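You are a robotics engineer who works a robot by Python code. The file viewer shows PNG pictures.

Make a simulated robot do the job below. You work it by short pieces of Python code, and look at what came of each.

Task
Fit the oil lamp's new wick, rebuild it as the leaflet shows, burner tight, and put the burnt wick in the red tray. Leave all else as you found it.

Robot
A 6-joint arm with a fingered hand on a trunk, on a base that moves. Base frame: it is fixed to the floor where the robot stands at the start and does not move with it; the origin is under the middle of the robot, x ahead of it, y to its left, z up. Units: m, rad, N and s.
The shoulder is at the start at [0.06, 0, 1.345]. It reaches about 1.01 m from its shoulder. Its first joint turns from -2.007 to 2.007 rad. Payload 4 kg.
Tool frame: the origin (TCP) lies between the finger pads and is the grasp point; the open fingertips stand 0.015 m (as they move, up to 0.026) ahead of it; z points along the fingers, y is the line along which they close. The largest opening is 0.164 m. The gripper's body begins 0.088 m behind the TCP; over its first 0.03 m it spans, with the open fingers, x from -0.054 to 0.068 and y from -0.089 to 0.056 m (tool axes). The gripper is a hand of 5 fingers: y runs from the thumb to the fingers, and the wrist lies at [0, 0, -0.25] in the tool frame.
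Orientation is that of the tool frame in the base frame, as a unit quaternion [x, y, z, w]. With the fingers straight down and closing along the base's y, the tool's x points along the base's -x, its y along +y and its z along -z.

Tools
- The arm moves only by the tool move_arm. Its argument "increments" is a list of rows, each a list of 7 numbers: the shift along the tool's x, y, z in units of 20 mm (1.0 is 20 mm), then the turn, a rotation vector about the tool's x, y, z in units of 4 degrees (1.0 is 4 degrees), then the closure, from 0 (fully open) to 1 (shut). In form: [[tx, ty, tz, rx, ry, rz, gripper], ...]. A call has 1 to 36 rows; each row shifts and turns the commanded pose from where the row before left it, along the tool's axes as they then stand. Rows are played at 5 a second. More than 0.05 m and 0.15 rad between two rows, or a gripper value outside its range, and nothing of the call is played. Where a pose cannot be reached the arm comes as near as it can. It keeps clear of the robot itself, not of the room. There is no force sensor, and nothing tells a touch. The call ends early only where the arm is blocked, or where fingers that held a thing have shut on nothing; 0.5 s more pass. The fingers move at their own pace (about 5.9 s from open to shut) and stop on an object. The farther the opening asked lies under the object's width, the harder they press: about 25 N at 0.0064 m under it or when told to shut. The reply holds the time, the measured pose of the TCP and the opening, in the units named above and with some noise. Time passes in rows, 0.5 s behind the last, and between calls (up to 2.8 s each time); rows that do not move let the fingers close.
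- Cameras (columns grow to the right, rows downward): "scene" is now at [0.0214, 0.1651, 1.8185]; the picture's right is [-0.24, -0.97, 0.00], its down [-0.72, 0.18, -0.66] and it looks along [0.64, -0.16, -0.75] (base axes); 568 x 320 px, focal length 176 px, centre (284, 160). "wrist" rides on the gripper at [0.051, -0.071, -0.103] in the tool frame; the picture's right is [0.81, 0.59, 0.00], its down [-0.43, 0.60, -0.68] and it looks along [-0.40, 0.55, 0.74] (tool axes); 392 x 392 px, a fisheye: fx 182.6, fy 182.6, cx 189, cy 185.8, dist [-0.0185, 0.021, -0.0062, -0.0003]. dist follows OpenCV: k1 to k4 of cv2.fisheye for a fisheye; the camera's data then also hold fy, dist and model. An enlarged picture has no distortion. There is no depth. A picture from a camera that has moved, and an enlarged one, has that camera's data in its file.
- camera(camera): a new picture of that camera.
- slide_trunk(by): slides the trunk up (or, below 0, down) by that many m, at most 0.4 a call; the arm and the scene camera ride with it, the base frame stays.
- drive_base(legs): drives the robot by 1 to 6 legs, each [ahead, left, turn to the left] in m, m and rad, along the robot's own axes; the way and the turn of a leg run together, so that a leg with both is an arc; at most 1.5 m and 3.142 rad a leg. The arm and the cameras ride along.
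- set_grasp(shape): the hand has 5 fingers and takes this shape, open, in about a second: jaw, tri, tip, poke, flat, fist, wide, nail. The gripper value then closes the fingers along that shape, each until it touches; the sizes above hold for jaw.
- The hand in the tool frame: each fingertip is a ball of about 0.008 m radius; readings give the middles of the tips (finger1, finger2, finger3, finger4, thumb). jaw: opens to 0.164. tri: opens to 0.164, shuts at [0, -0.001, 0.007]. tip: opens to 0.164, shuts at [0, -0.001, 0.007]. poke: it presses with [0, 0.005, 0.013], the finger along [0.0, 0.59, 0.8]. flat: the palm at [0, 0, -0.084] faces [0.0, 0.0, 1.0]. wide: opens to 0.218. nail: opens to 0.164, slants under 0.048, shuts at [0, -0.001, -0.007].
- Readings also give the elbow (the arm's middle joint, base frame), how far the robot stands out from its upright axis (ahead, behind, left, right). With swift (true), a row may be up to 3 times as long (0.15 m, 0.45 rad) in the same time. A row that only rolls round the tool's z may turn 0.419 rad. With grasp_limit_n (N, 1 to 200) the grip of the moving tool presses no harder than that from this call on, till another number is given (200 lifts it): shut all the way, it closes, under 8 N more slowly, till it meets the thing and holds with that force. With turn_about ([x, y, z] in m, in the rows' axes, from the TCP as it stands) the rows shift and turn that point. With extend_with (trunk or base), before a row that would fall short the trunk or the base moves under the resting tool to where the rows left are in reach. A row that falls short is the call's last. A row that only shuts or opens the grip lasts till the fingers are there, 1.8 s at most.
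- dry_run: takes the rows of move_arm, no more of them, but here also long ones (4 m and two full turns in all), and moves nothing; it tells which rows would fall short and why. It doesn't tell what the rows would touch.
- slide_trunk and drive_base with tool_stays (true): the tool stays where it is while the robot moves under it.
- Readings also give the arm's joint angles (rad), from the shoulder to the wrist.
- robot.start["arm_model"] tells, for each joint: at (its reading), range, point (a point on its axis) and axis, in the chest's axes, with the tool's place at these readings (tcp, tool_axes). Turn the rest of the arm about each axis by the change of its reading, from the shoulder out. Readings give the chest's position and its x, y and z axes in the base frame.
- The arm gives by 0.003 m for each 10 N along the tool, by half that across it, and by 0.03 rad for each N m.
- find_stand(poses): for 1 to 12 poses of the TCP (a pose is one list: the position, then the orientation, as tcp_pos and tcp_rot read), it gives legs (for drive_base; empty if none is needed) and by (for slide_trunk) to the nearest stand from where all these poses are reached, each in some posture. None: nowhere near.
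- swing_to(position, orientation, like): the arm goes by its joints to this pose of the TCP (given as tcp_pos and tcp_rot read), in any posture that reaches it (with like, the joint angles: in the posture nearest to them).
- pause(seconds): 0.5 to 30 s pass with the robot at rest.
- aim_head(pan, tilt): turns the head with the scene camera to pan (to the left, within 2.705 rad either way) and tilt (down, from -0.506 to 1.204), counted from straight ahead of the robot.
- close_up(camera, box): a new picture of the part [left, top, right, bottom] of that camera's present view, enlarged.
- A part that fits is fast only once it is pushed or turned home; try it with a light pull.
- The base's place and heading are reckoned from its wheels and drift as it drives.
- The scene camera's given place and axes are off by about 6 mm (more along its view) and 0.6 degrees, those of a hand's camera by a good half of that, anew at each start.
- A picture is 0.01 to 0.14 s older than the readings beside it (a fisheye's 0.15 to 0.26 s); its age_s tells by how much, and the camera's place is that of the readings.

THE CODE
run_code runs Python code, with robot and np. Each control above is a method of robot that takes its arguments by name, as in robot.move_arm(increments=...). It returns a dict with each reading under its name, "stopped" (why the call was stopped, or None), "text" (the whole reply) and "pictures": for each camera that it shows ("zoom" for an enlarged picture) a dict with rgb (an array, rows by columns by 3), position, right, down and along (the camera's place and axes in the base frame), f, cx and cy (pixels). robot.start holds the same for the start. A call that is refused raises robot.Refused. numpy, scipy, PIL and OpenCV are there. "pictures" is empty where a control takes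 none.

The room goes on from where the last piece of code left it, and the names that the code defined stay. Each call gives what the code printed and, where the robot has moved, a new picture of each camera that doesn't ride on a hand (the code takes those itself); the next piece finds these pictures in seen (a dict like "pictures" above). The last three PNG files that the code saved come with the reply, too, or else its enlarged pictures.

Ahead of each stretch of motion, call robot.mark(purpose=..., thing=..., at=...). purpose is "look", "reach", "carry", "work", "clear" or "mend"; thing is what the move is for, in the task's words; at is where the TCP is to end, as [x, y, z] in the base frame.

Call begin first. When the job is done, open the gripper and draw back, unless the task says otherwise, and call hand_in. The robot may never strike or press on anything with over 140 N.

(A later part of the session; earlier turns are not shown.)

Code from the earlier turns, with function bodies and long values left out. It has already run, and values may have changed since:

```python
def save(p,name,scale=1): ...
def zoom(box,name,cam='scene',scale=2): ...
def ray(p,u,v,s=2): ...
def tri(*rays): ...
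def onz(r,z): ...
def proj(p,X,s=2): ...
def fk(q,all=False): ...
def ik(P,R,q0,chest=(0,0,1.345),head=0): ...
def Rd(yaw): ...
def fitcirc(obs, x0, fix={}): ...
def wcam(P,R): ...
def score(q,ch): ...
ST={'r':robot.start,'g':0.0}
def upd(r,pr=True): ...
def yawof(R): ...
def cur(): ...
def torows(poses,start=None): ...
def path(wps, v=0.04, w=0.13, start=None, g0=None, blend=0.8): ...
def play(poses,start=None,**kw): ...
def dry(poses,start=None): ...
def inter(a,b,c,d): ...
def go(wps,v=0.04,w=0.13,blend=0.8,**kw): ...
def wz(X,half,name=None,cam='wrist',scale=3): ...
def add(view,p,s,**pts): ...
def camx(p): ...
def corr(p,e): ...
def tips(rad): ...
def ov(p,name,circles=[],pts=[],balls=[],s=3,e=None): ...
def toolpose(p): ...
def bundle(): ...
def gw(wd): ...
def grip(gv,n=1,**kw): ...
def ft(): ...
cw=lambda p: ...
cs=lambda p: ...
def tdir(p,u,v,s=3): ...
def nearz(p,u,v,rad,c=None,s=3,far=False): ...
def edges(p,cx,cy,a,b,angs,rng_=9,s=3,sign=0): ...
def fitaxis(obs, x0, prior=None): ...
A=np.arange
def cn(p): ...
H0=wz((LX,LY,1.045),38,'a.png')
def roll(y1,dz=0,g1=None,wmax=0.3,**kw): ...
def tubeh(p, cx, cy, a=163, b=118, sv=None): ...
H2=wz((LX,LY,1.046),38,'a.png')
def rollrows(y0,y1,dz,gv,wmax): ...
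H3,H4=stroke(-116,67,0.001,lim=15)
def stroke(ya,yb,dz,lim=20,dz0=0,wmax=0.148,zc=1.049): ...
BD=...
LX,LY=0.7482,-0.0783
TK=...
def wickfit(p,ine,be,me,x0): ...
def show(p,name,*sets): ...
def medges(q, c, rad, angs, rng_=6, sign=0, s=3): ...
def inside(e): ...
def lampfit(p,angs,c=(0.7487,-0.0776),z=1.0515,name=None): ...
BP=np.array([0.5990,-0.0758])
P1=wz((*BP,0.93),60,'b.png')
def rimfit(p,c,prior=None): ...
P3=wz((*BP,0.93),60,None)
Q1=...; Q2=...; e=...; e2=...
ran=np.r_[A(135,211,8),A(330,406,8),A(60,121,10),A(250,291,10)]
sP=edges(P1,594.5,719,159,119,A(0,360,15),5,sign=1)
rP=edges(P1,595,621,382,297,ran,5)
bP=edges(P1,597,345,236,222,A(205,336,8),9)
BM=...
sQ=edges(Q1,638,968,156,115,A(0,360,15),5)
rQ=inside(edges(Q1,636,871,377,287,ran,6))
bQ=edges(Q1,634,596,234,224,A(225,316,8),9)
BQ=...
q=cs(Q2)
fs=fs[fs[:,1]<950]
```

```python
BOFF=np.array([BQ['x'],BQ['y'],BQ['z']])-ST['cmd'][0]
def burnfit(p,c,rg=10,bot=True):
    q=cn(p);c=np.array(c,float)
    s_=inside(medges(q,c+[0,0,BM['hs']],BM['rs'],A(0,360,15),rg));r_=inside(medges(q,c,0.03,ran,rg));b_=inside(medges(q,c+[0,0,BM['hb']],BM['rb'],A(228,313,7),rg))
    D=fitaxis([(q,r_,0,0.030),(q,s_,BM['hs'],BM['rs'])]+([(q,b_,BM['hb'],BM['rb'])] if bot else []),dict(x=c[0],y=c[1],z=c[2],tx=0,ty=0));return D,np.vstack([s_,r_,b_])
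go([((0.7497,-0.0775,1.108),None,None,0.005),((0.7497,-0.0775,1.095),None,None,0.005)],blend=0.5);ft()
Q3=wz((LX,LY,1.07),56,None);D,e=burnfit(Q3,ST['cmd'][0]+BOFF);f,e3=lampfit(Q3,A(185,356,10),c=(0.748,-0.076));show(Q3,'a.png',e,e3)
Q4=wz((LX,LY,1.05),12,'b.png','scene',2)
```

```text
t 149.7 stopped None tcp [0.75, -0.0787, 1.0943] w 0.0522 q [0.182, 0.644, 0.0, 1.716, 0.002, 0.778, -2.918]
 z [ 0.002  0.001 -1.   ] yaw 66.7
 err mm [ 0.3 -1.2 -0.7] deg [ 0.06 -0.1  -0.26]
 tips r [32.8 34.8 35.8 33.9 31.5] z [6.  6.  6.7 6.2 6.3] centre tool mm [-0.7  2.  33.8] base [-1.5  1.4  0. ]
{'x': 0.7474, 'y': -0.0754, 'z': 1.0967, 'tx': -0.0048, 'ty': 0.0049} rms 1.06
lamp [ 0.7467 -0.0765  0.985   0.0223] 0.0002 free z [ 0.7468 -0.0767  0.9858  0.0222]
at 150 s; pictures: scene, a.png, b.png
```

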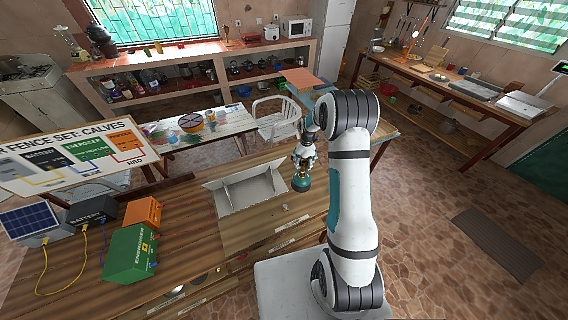

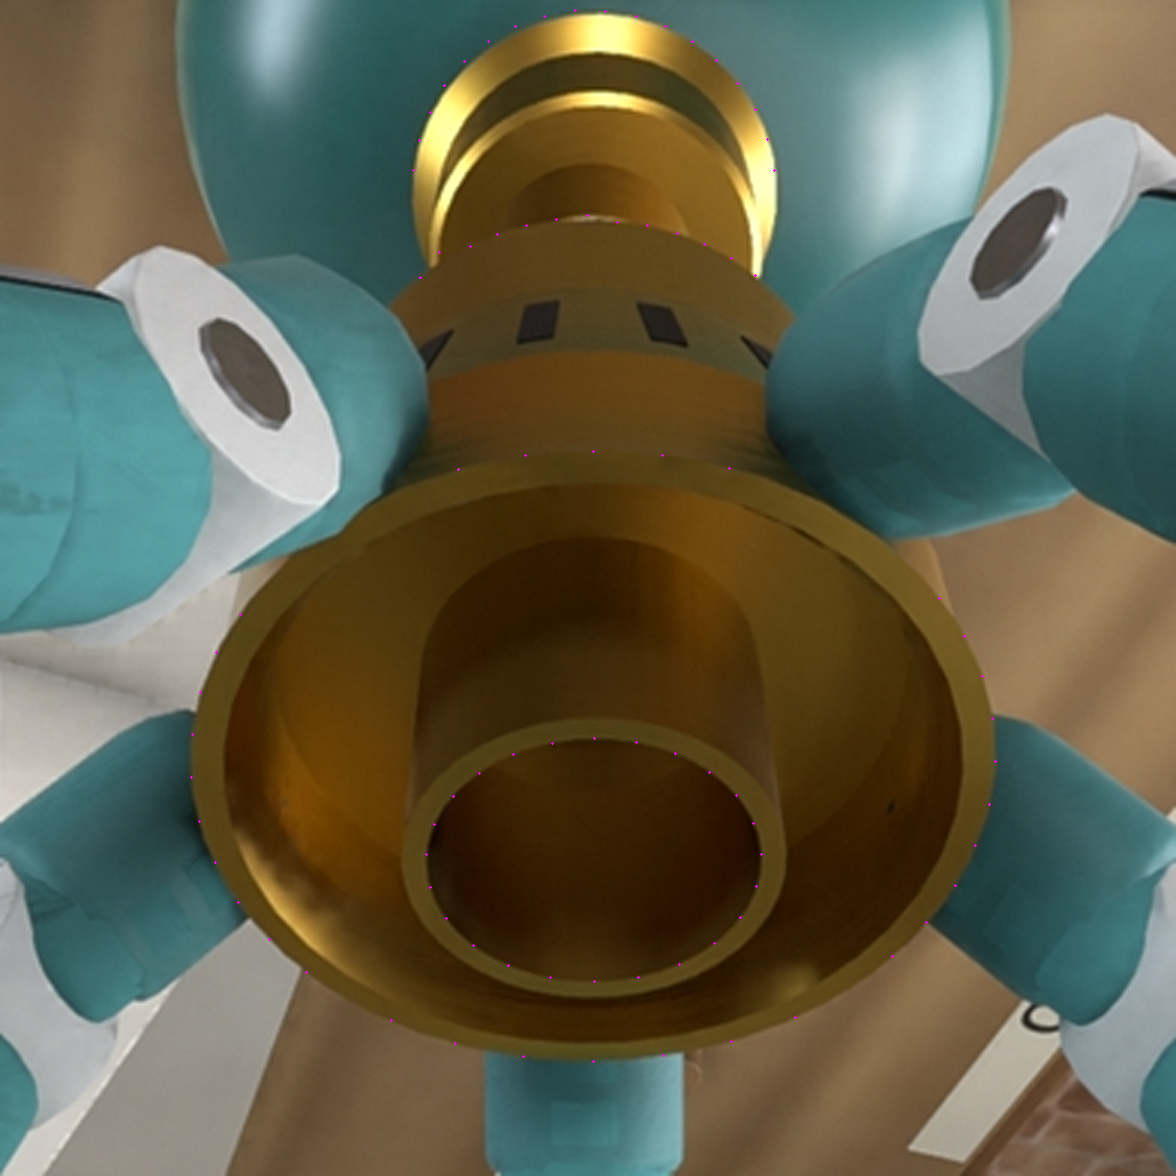

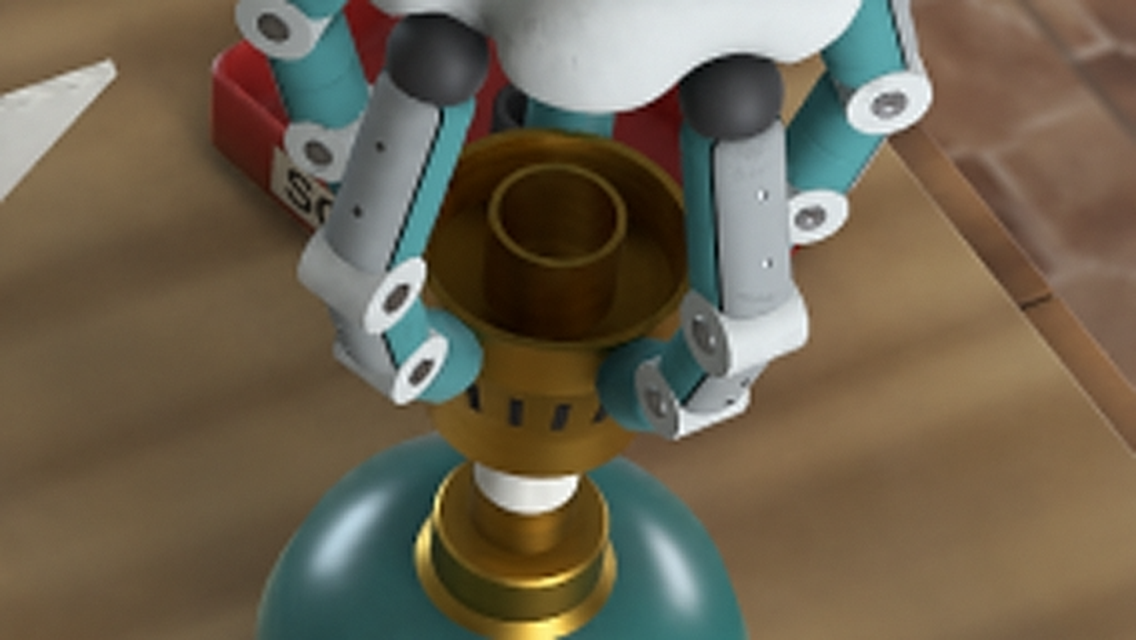

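```python
go([((0.7493,-0.0781,1.093),None,None,0.002),((0.7493,-0.0781,1.079),None,None,0.003)],blend=0.5);ft()
Q5=wz((LX,LY,1.055),58,None);D,e=burnfit(Q5,ST['cmd'][0]+BOFF);f,e3=lampfit(Q5,A(205,336,10),c=(0.747,-0.0765));show(Q5,'a.png',e,e3)
ok=abs(cur()[0][2]-1.079)<0.002 and abs(D['z']-1.079-BOFF[2])<0.001 and abs(f[3]-TK['rf'])<0.0003
print(ok)
if ok:
    go([((0.7493,-0.0781,1.058),None,None,0.004)],blend=0.5);ft()
    Q6=wz((LX,LY,1.042),60,None);D,e=burnfit(Q6,ST['cmd'][0]+BOFF);f,e3=lampfit(Q6,A(225,316,8),c=(0.747,-0.0765));show(Q6,'b.png',e,e3)
Q4=wz((LX,LY,1.04),12,'c.png','scene',2)
```

```text
t 151.7 stopped None tcp [0.7494, -0.0775, 1.0791] w 0.0523 q [0.182, 0.67, 0.0, 1.717, 0.002, 0.749, -2.92]
 z [ 0.002  0.001 -1.   ] yaw 66.7
 err mm [0.1 0.6 0.1] deg [ 0.06 -0.1  -0.26]
 tips r [32.8 35.2 35.3 33.8 31.5] z [6.  5.7 5.9 5.5 6.3] centre tool mm [-0.4  2.  33.7] base [-1.6  1.2  0. ]
{'x': 0.7468, 'y': -0.076, 'z': 1.0807, 'tx': -0.0049, 'ty': 0.0052} rms 1.32
lamp [ 0.7469 -0.0755  0.985   0.0224] 0.0001 free z [ 0.7473 -0.0762  0.9869  0.0222]
True
t 153.5 stopped None tcp [0.7488, -0.0786, 1.0556] w 0.0523 q [0.182, 0.71, 0.0, 1.714, 0.002, 0.712, -2.92]
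 z [ 0.002  0.001 -1.   ] yaw 66.7
 err mm [-0.5 -0.5 -2.4] deg [ 0.06 -0.1  -0.26]
 tips r [32.8 35.2 35.3 33.8 31.5] z [6.  5.7 5.9 5.5 6.3] centre tool mm [-0.4  2.  33.7] base [-1.6  1.2  0. ]
{'x': 0.7469, 'y': -0.076, 'z': 1.0596, 'tx': -0.0042, 'ty': 0.0056} rms 2.01
lamp [ 0.7458 -0.0765  0.985   0.0222] 0.0001 free z [ 0.7458 -0.0765  0.985   0.0222]
at 154 s; pictures: scene, a.png, b.png, c.png
```

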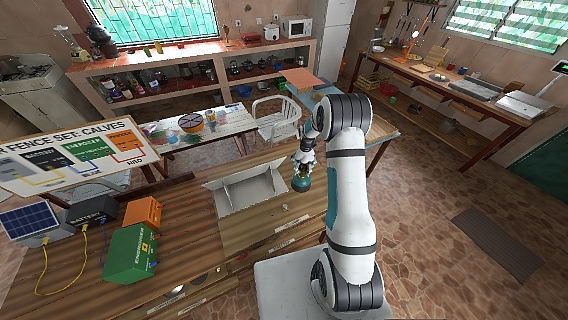

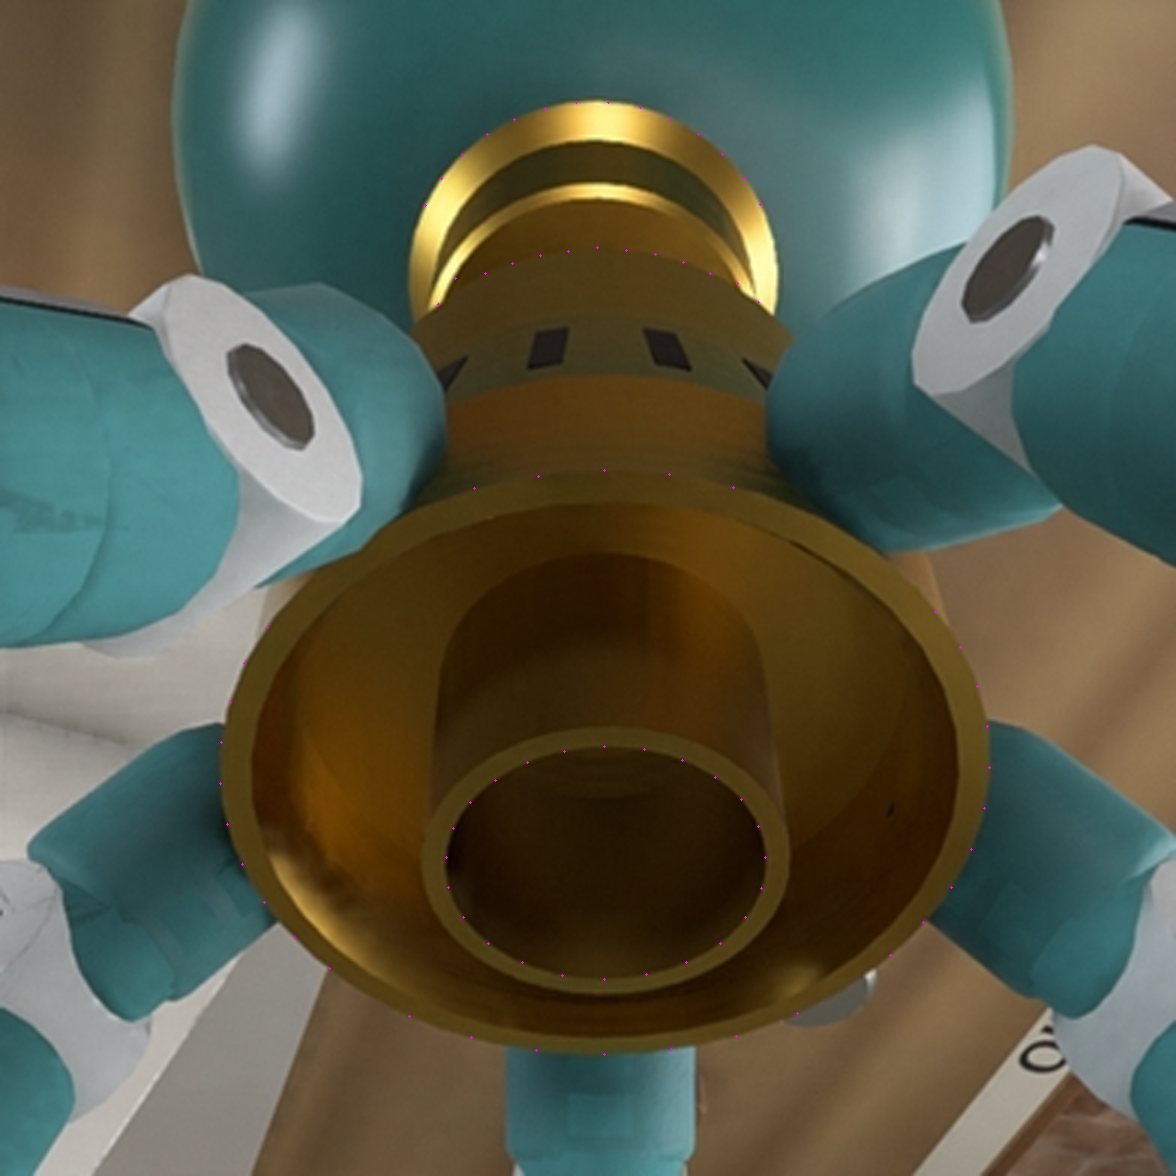

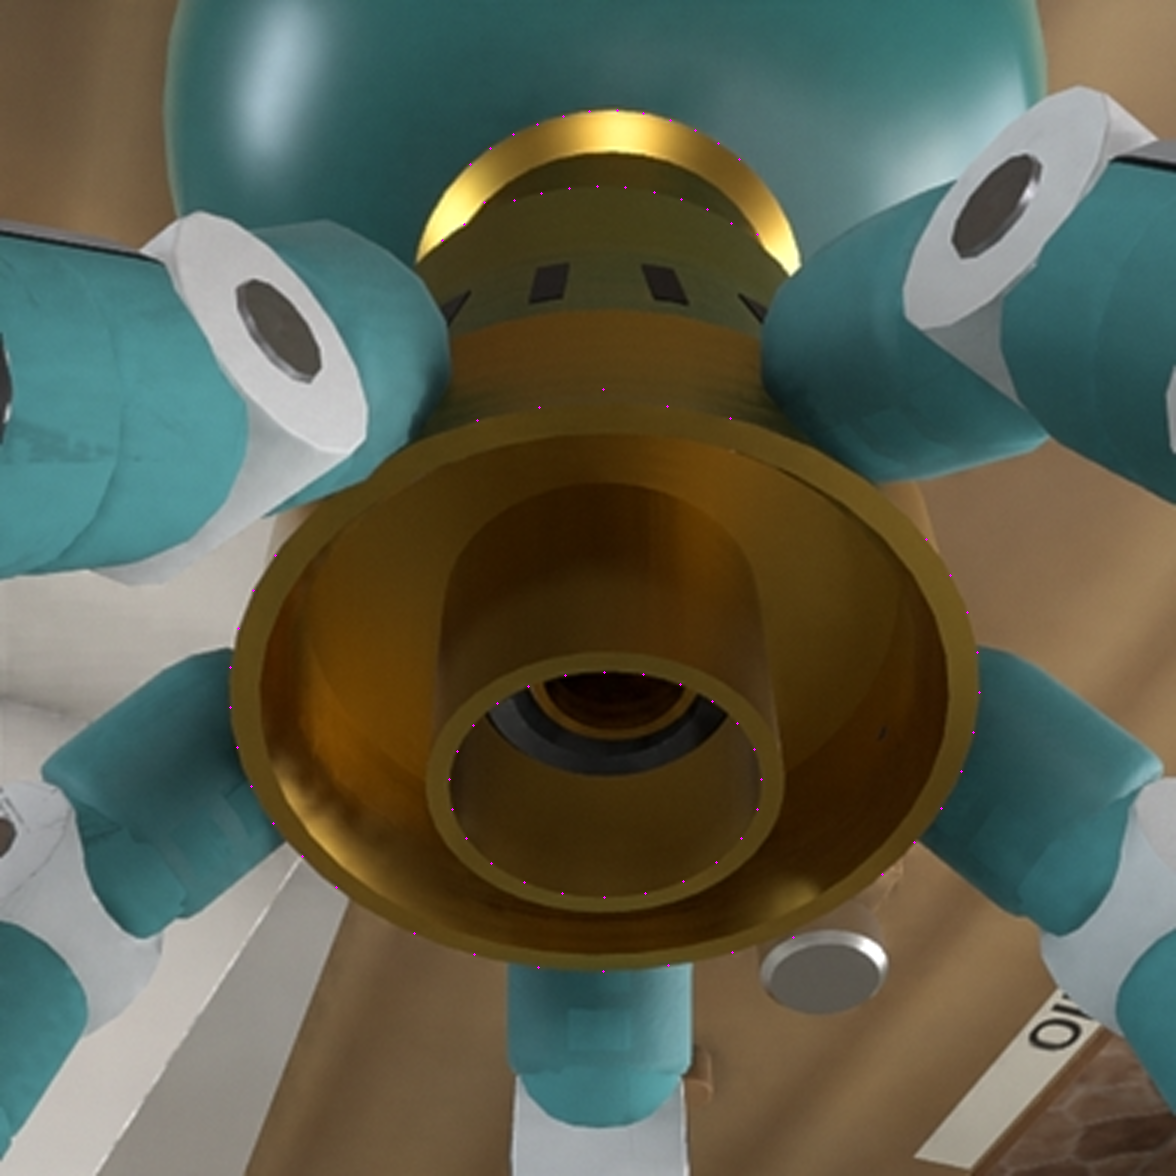

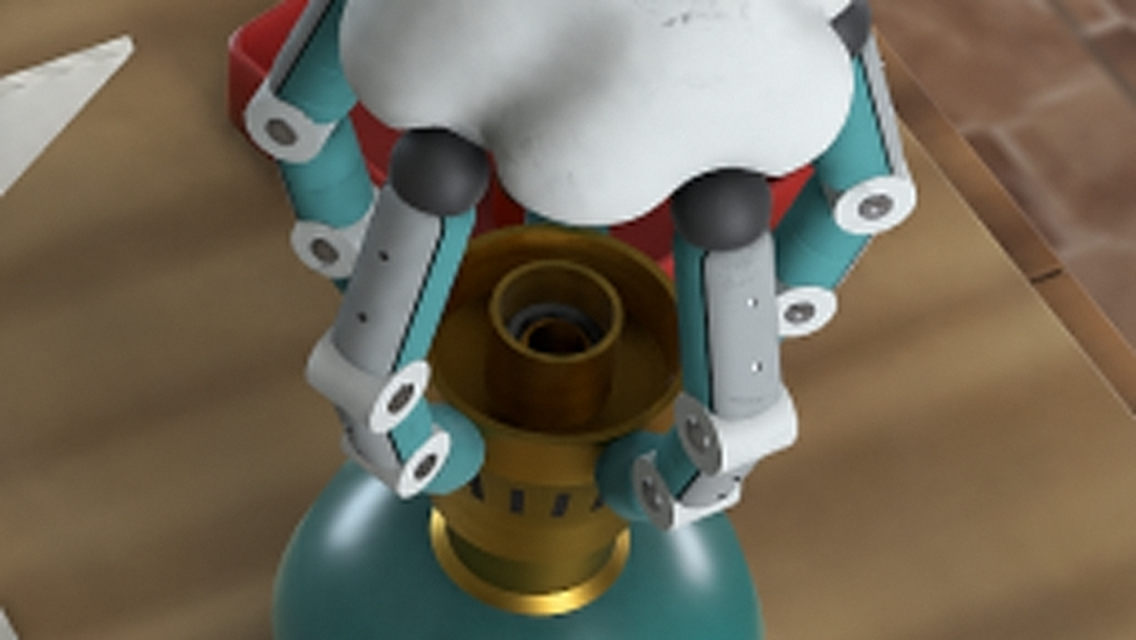

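```python
go([((0.7486,-0.0783,1.055),None,None,0.003),((0.7486,-0.0783,1.0452),None,None,0.003)],blend=0.5);ft()
Q7=wz((LX,LY,1.04),60,None);D,e=burnfit(Q7,ST['cmd'][0]+BOFF,bot=False);show(Q7,'a.png',e)
Q8=wz((LX,LY,1.053),38,'b.png')
```

```text
t 155.2 stopped None tcp [0.7494, -0.0798, 1.0457] w 0.0526 q [0.183, 0.731, 0.0, 1.71, 0.003, 0.696, -2.922]
 z [ 0.002  0.001 -1.   ] yaw 66.7
 err mm [ 0.8 -1.5  0.5] deg [ 0.06 -0.1  -0.26]
 tips r [32.8 34.5 35.3 33.8 31.5] z [6.  6.5 5.9 5.5 6.3] centre tool mm [-0.6  1.7 33.6] base [-1.4  1.2  0. ]
{'x': 0.7464, 'y': -0.076, 'z': 1.0471, 'tx': 0.0046, 'ty': 0.0037} rms 1.15
at 155 s; pictures: scene, a.png, b.png
```

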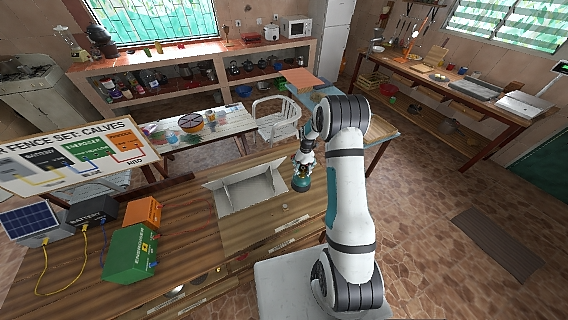

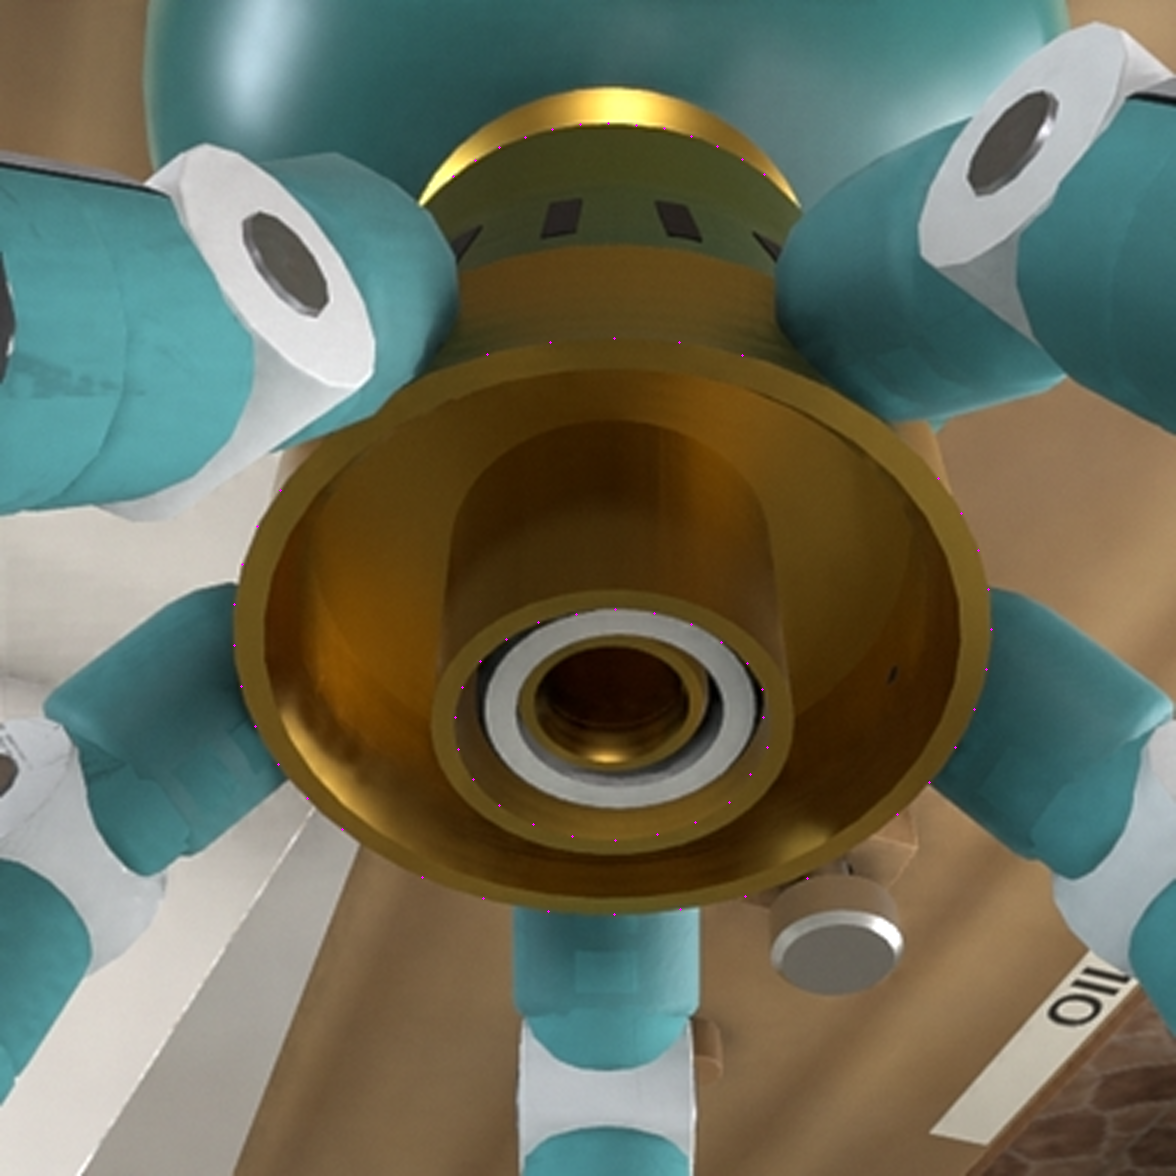

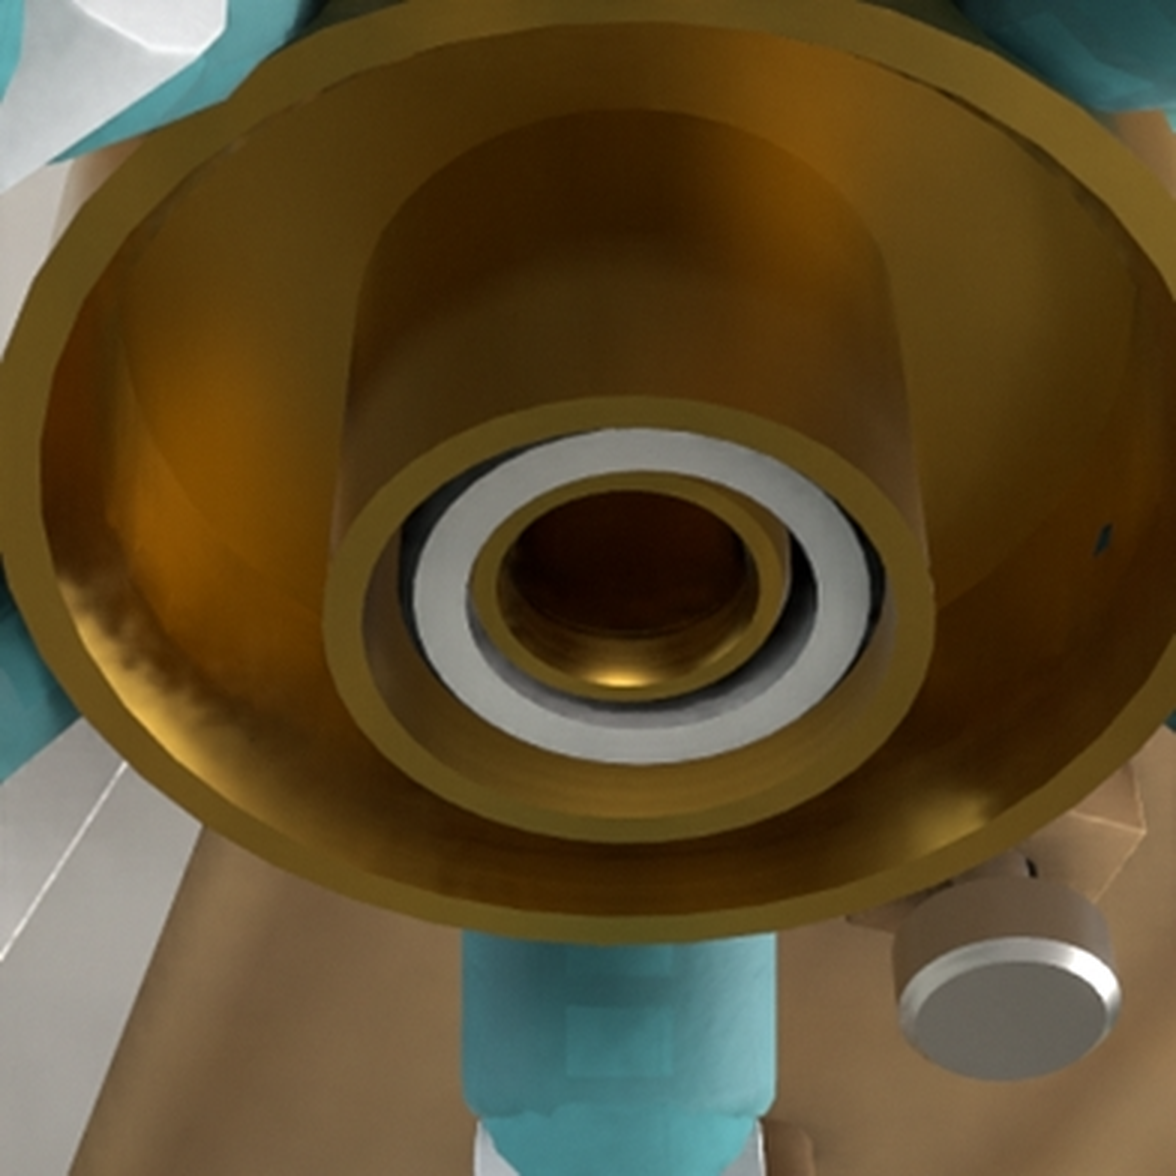

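```python
print(tubeh(Q8,628,586,155,116,sv=394))
robot.mark(purpose='work',thing='burner',at=[0.748,-0.078,1.040])
P,R=ST['cmd'];off=np.array([-0.0018,0.0016,0]);axp=P+off;ot=R.T@off
n=23;wts=np.ones(n);wts[0]=wts[-1]=0.5;cum=np.cumsum(wts)/wts.sum()
ps=[(axp-Rd(67-183*k)@ot+[0,0,-0.0007*min(1,k*8)-0.001*k],Rd(67-183*k),1) for k in cum]
play(ps,start=ST['cmd']);ft()
R1=wz((LX,LY,1.052),38,'a.png');S3=wz((LX,LY,0.97),20,'c.png','scene',2);print(ST['cmd'][0])
```

```text
(array([628. , 586.5]), 395.2, array([ 0.0145, -0.0054]), 205.4)
t 160.3 stopped None tcp [0.7464, -0.0756, 1.0446] w 0.053 q [0.18, 0.724, 0.0, 1.728, 0.002, 0.682, 0.271]
 z [ 0.007 -0.    -1.   ] yaw -116.0
 err mm [ 1.3 -0.6  1.1] deg [-0.01 -0.41  0.01]
 tips r [32.8 35.9 35.3 33.8 30.5] z [6.  5.5 5.9 5.5 4.6] centre tool mm [-0.2  2.6 33.7] base [ 2.2 -1.4  0. ]
[ 0.7450862  -0.07500799  1.0435    ]
at 160 s; pictures: scene, a.png, c.png
```

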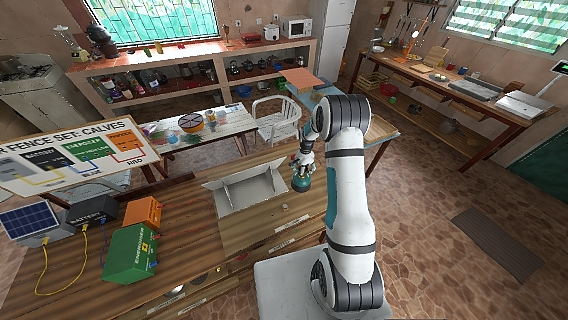

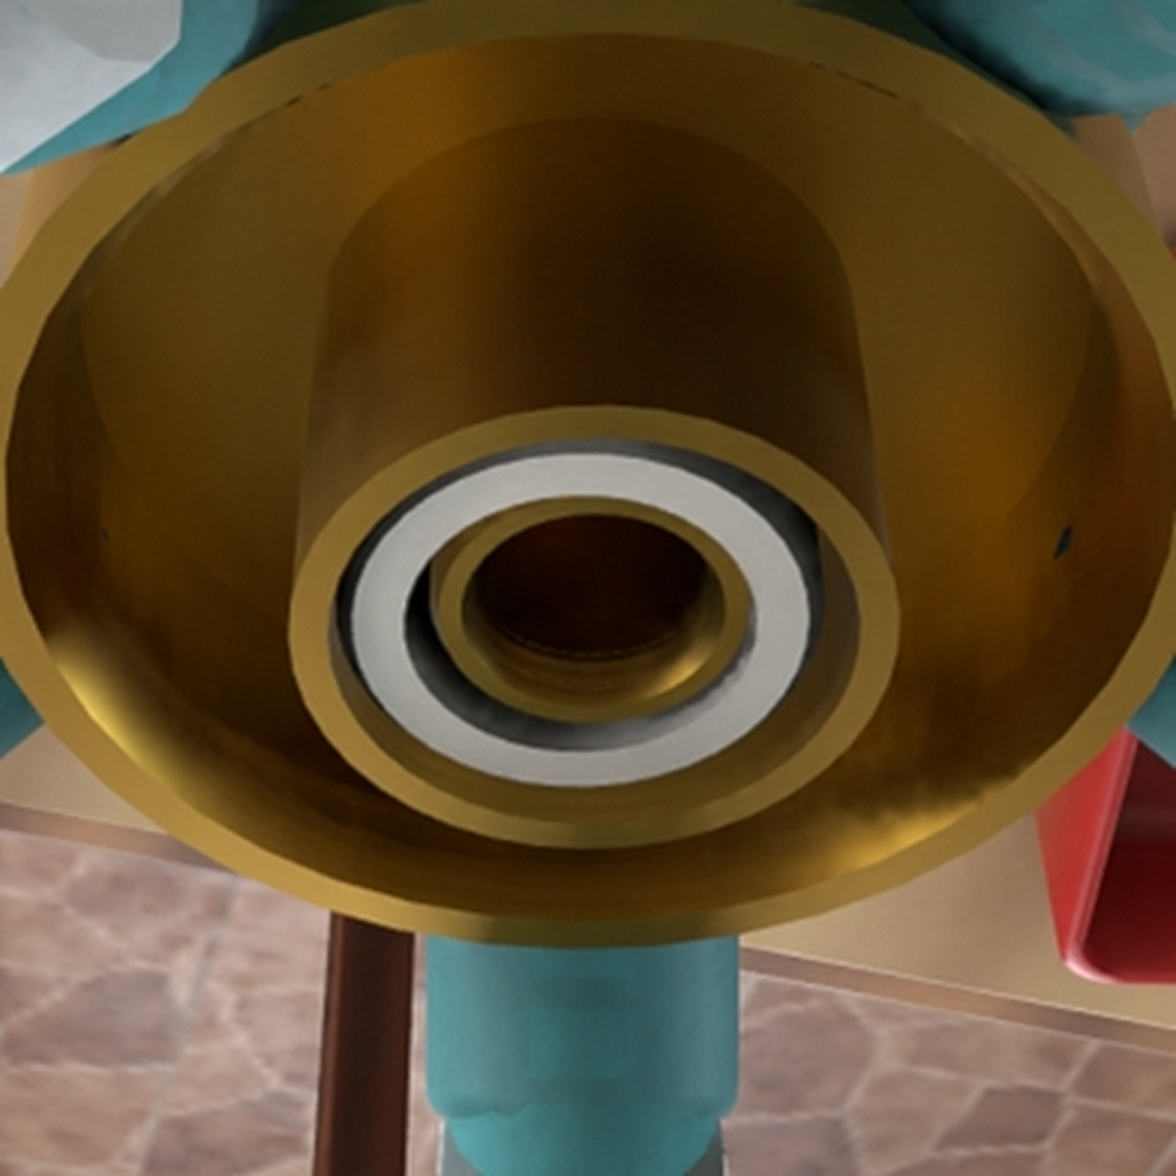

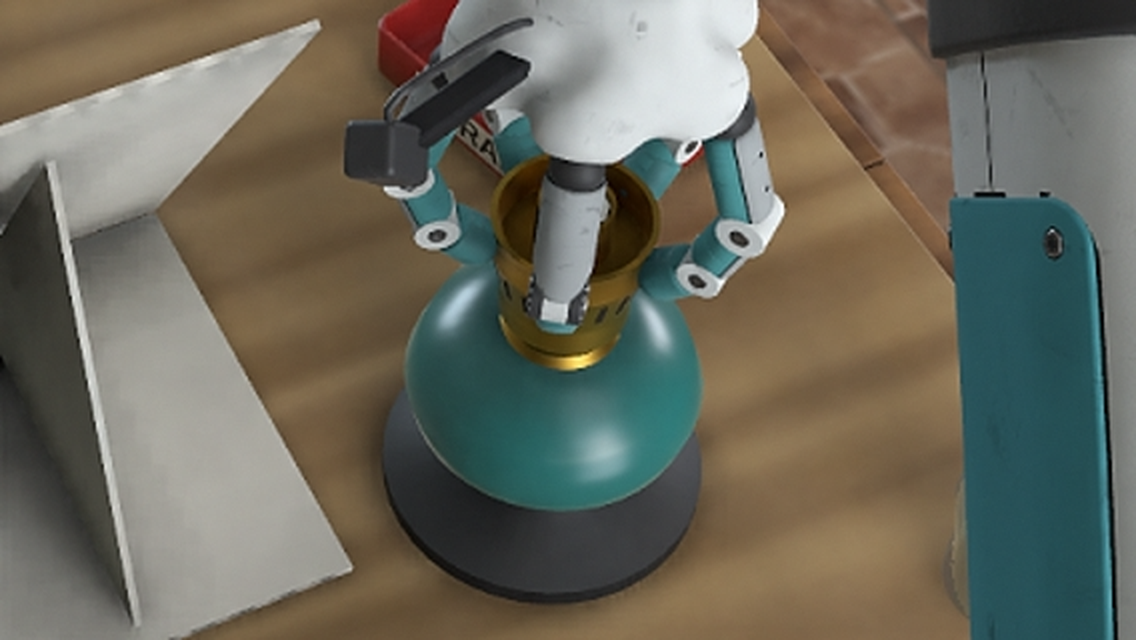

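```python
print(tubeh(R1,594,609,155,115,sv=404))
def instroke(zt,name,lim=15,ya=67,yb=-117,wmax=0.2,xy=(0.7478,-0.0775)):
    P,R=ST['cmd'];go_=gw(0.072);T=np.array([*xy,zt]);y0=yawof(R)
    rows=[[0,0,0,0,0,0,go_]]+torows([(T,Rd(y0+8),go_)],ST['cmd'])+rollrows(y0+8,ya,0,go_,0.4)+[[0,0,0,0,0,0,1]]
    r=upd(robot.move_arm(increments=rows,grasp_limit_n=lim));ST['g']=1;ST['cmd']=(T,Rd(ya));ft()
    pa=wz((LX,LY,zt-0.004),60,None)
    assert not r['stopped'],r['text']
    r=roll(yb,-0.001*(ya-yb)/183,wmax=wmax);ft()
    assert not r['stopped']
    return pa,wz((LX,LY,zt+0.007),38,name)
_,R2=instroke(1.0445,'a.png')
_,R3=instroke(1.0435,'b.png')
_,R4=instroke(1.0425,'c.png')
```

```text
(array([593.2, 609.4]), 405.2, array([0.0195, 0.003 ]), 220.5)
t 165.5 stopped None tcp [0.7481, -0.0794, 1.0443] w 0.0539 q [0.182, 0.737, 0.0, 1.709, -0.003, 0.698, -2.916]
 z [-0.004 -0.001 -1.   ] yaw 67.0
 tips r [33.8 33.5 33.6 33.6 34.8] z [5.  6.7 6.3 6.1 6.7] centre tool mm [ 0.  -0.5 33.9] base [ 0.5 -0.2  0. ]
t 169.6 stopped None tcp [0.7484, -0.0776, 1.043] w 0.0539 q [0.182, 0.738, 0.0, 1.712, 0.0, 0.693, 0.29]
 z [-0.002 -0.001 -1.   ] yaw -117.1
 tips r [33.9 33.9 33.6 33.6 34.8] z [5.1 5.7 6.3 6.1 6.7] centre tool mm [ 0.2 -0.4 34. ] base [-0.3  0.4  0. ]
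t 174.8 stopped None tcp [0.7482, -0.078, 1.0426] w 0.0534 q [0.182, 0.737, 0.0, 1.714, -0.002, 0.689, -2.922]
 z [-0.002 -0.001 -1.   ] yaw 67.2
 tips r [33.9 33.3 33.6 33.2 34.8] z [6.2 7.2 6.3 6.4 6.7] centre tool mm [ 0.2 -0.6 33.8] base [ 0.4 -0.4  0. ]
t 178.8 stopped None tcp [0.7474, -0.0782, 1.0404] w 0.0533 q [0.18, 0.742, 0.0, 1.707, -0.003, 0.695, 0.295]
 z [-0.003  0.001 -1.   ] yaw -117.1
 tips r [33.6 34.  33.6 33.2 34.8] z [5.5 5.9 6.3 6.4 6.7] centre tool mm [ 0.2 -0.3 33.8] base [-0.1  0.3  0. ]
t 184.1 stopped None tcp [0.7483, -0.0778, 1.0406] w 0.0533 q [0.18, 0.744, 0.0, 1.709, -0.003, 0.691, -2.918]
 z [-0.002 -0.004 -1.   ] yaw 67.0
 tips r [33.6 34.1 33.6 33.2 32.6] z [6.2 6.5 6.3 7.  6.1] centre tool mm [ 0.3  0.6 33.4] base [-0.7 -0.   0. ]
t 188.1 stopped None tcp [0.7468, -0.079, 1.0396] w 0.0527 q [0.183, 0.744, 0.0, 1.71, 0.007, 0.688, 0.279]
 z [-0.002  0.003 -1.   ] yaw -116.7
 tips r [33.1 34.9 33.6 33.2 32.6] z [6.2 6.9 6.3 7.  6.1] centre tool mm [ 0.3  1.  33.5] base [ 1.  -0.2  0. ]
at 188 s; pictures: scene, a.png, b.png, c.png
```

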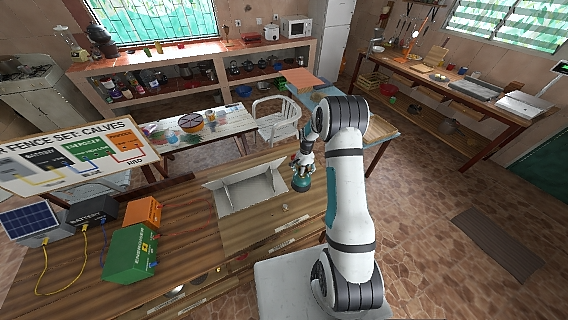

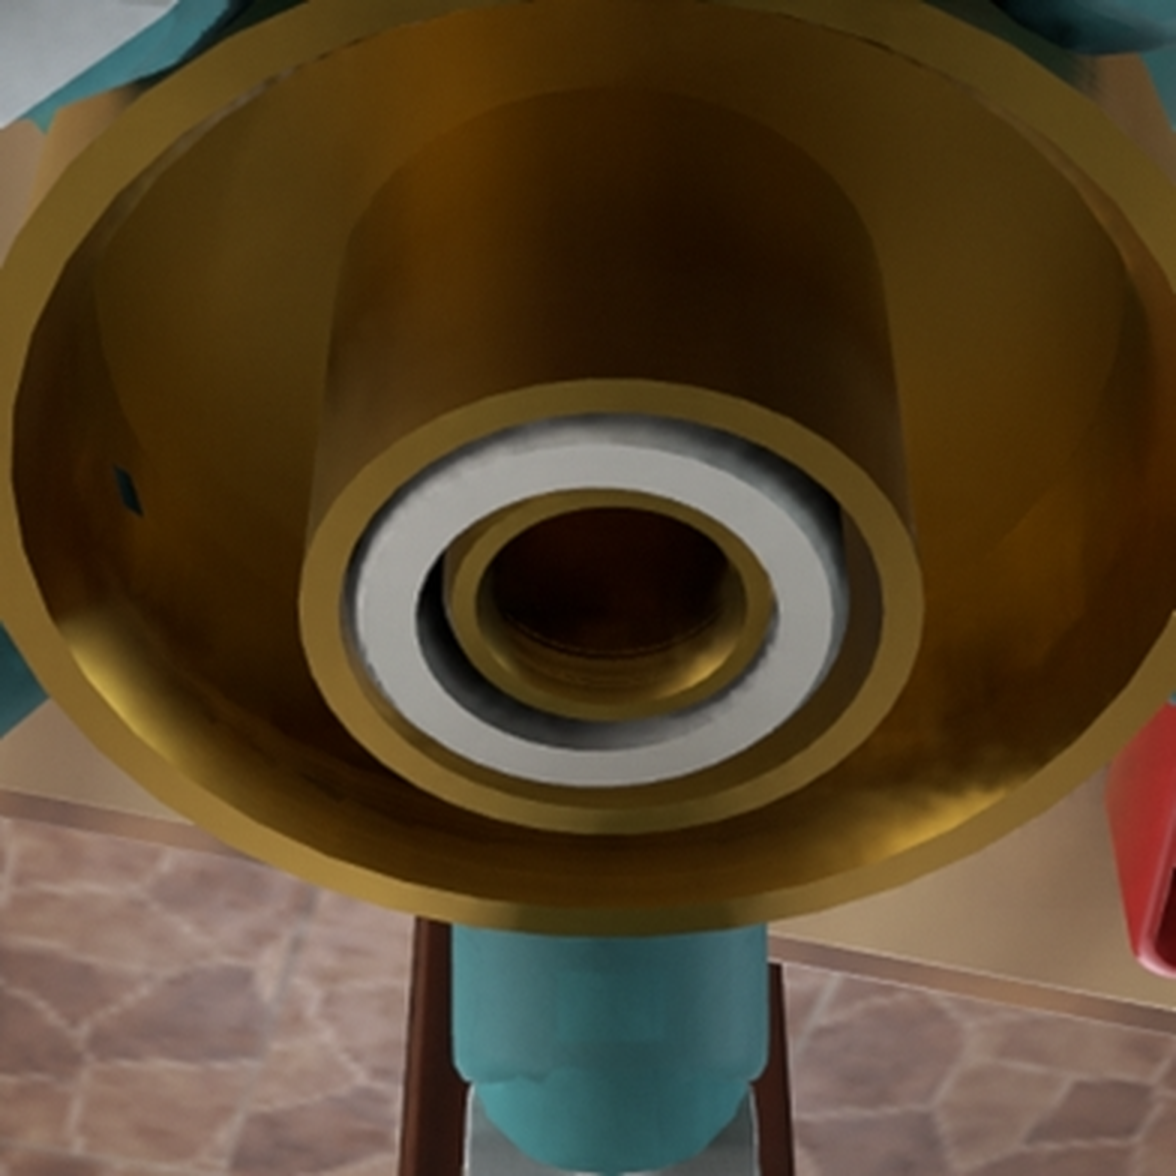

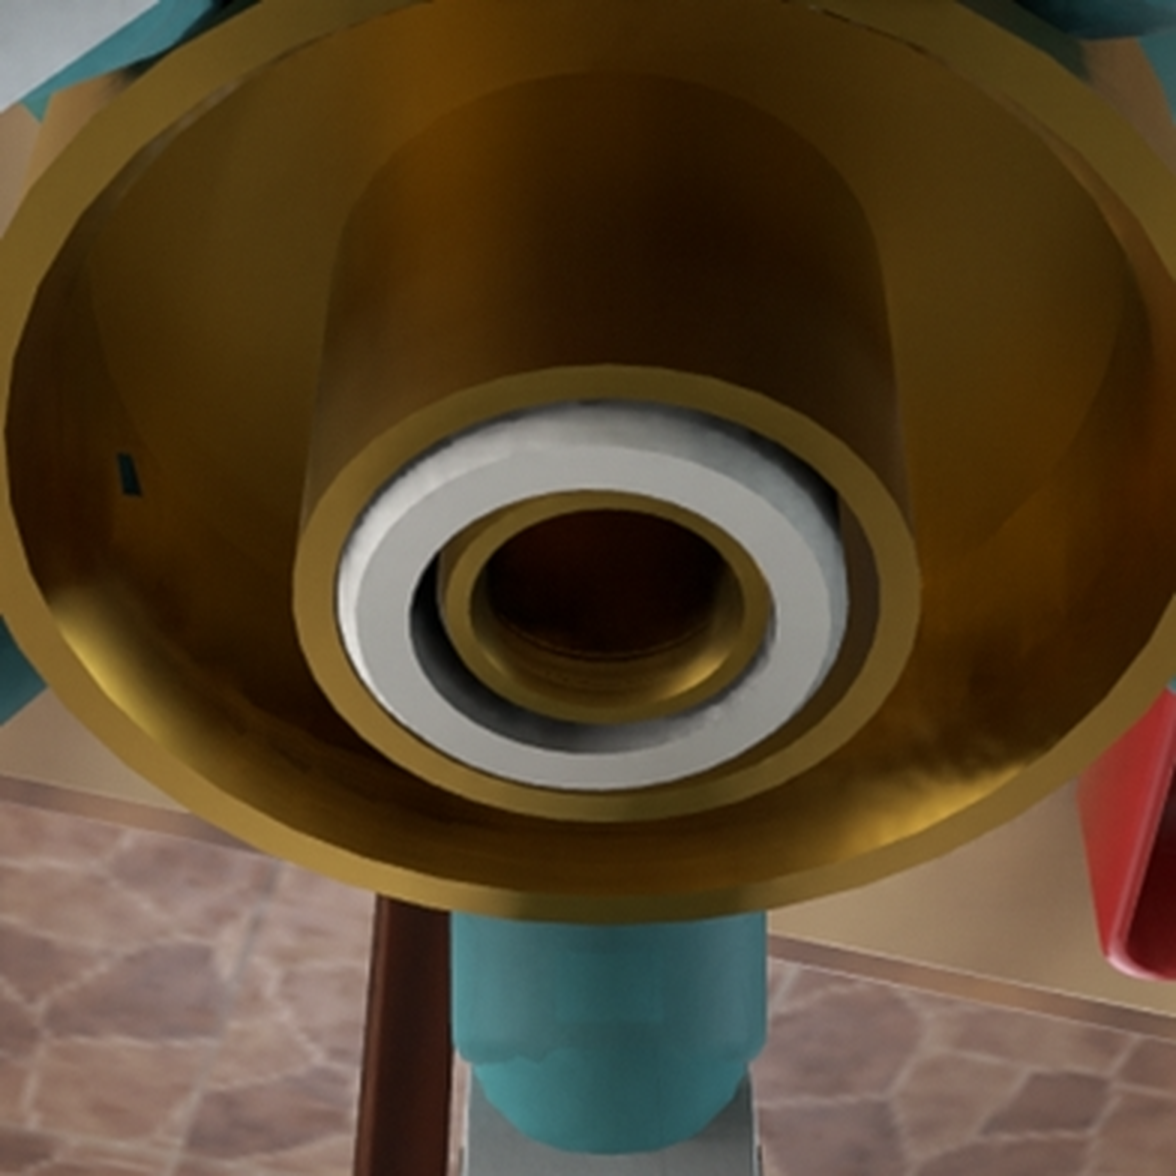

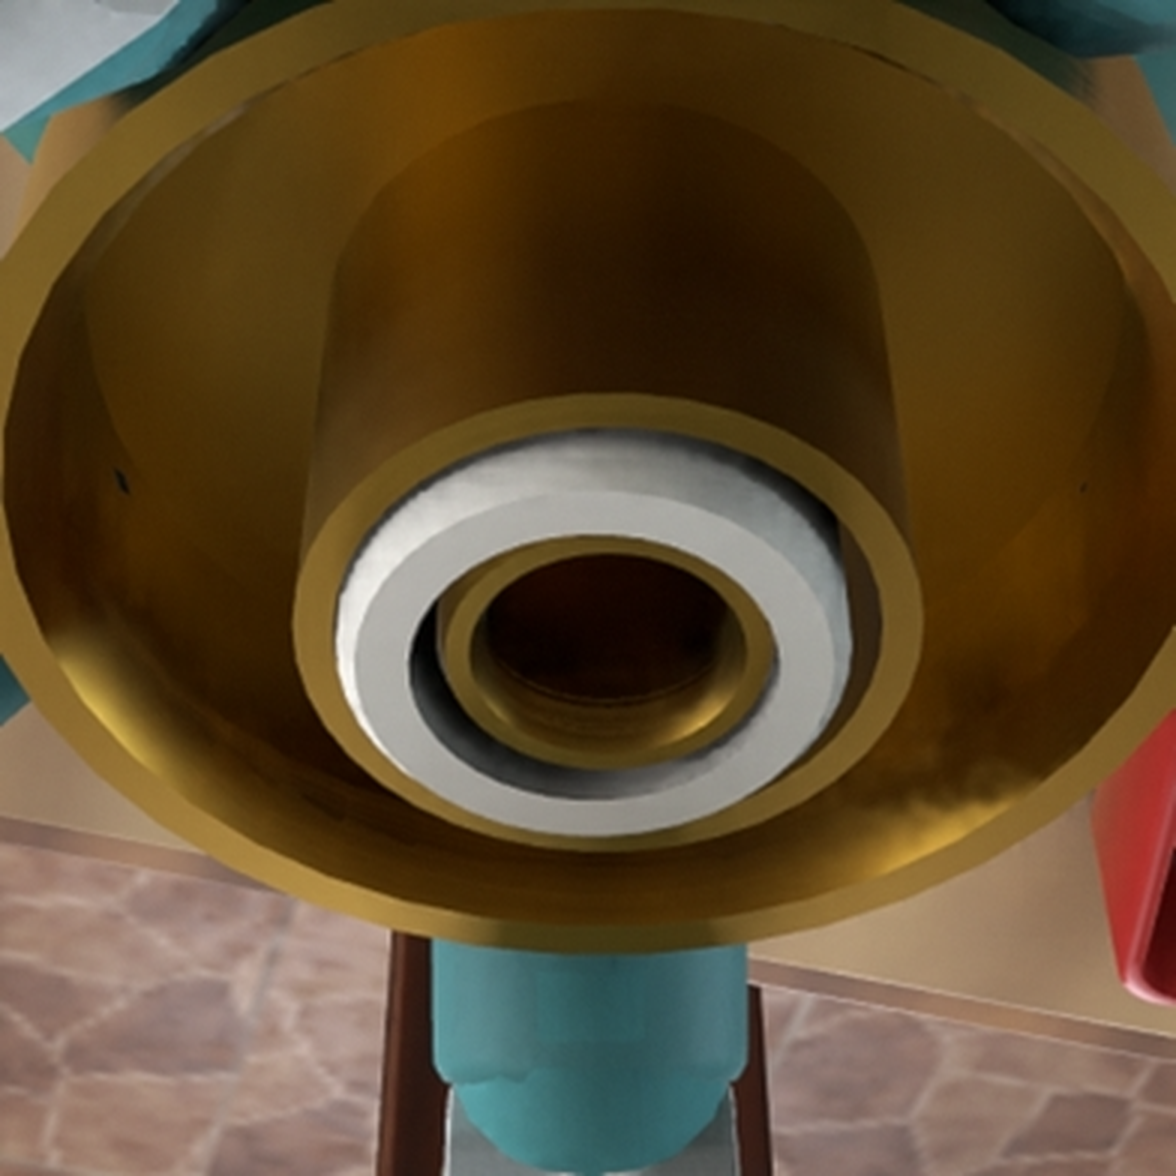

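```python
def hmeas(p,tc,sc,pr=True):
    # tc: tube inner ellipse (cx,cy,a,b); sc: sleeve outer ellipse
    t_=edges(p,*tc,A(180,361,10),7,sign=1);s_=edges(p,*sc,np.r_[A(130,411,8)],7)
    D=fitaxis([(cn(p),s_,0,0.0139),(cn(p),t_,'h','r')],dict(x=LX,y=LY,z=1.05,tx=0,ty=0,h=0,r=.006),dict(tx=(0,.003),ty=(0,.003),r=(0.0061,0.00001)));return D['h']
hmeas(H0,(596,723,139,100),(596,662,311,228))
hmeas(H2,(638,665,137,100),(638,620,310,228))
hmeas(H4,(635,650,135,99),(635,621,306,227))
hmeas(R3,(607,607,138,99),(607,594,314,230))
hmeas(R4,(608,652,140,99),(608,623,316,230))
_,R5=instroke(1.0422,'a.png')
R5b=wz((LX,LY,1.035),60,'b.png')
```

```text
{'x': 0.7484, 'y': -0.0782, 'z': 1.0512, 'tx': 0.0008, 'ty': -0.0007, 'h': 0.003, 'r': 0.0061} rms 0.45
{'x': 0.7473, 'y': -0.0769, 'z': 1.0523, 'tx': -0.0011, 'ty': 0.0007, 'h': 0.0021, 'r': 0.0061} rms 0.41
{'x': 0.7472, 'y': -0.0767, 'z': 1.0509, 'tx': -0.0001, 'ty': 0.0017, 'h': 0.0011, 'r': 0.0061} rms 0.45
{'x': 0.748, 'y': -0.0785, 'z': 1.0542, 'tx': -0.0022, 'ty': -0.0012, 'h': 0.0001, 'r': 0.0061} rms 0.29
{'x': 0.7487, 'y': -0.0783, 'z': 1.0539, 'tx': -0.0005, 'ty': 0.0011, 'h': 0.0011, 'r': 0.0061} rms 0.21
t 193.3 stopped None tcp [0.7469, -0.0797, 1.0401] w 0.054 q [0.183, 0.742, 0.0, 1.71, 0.003, 0.688, -2.93]
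 z [-0.001  0.002 -1.   ] yaw 67.3
 tips r [32.5 33.4 34.  34.8 34.5] z [6.4 5.8 5.9 5.5 6.3] centre tool mm [-1.  -0.3 33.9] base [0.7 0.8 0. ]
t 197.3 stopped None tcp [0.7476, -0.0781, 1.0393] w 0.0535 q [0.183, 0.747, 0.0, 1.707, 0.009, 0.689, 0.278]
 z [-0.003  0.005 -1.   ] yaw -116.7
 tips r [32.5 33.4 33.3 34.8 34.5] z [6.4 5.8 5.7 5.5 6.3] centre tool mm [-0.8 -0.6 33.7] base [-0.9 -0.5  0. ]
at 197 s; pictures: scene, a.png, b.png
```

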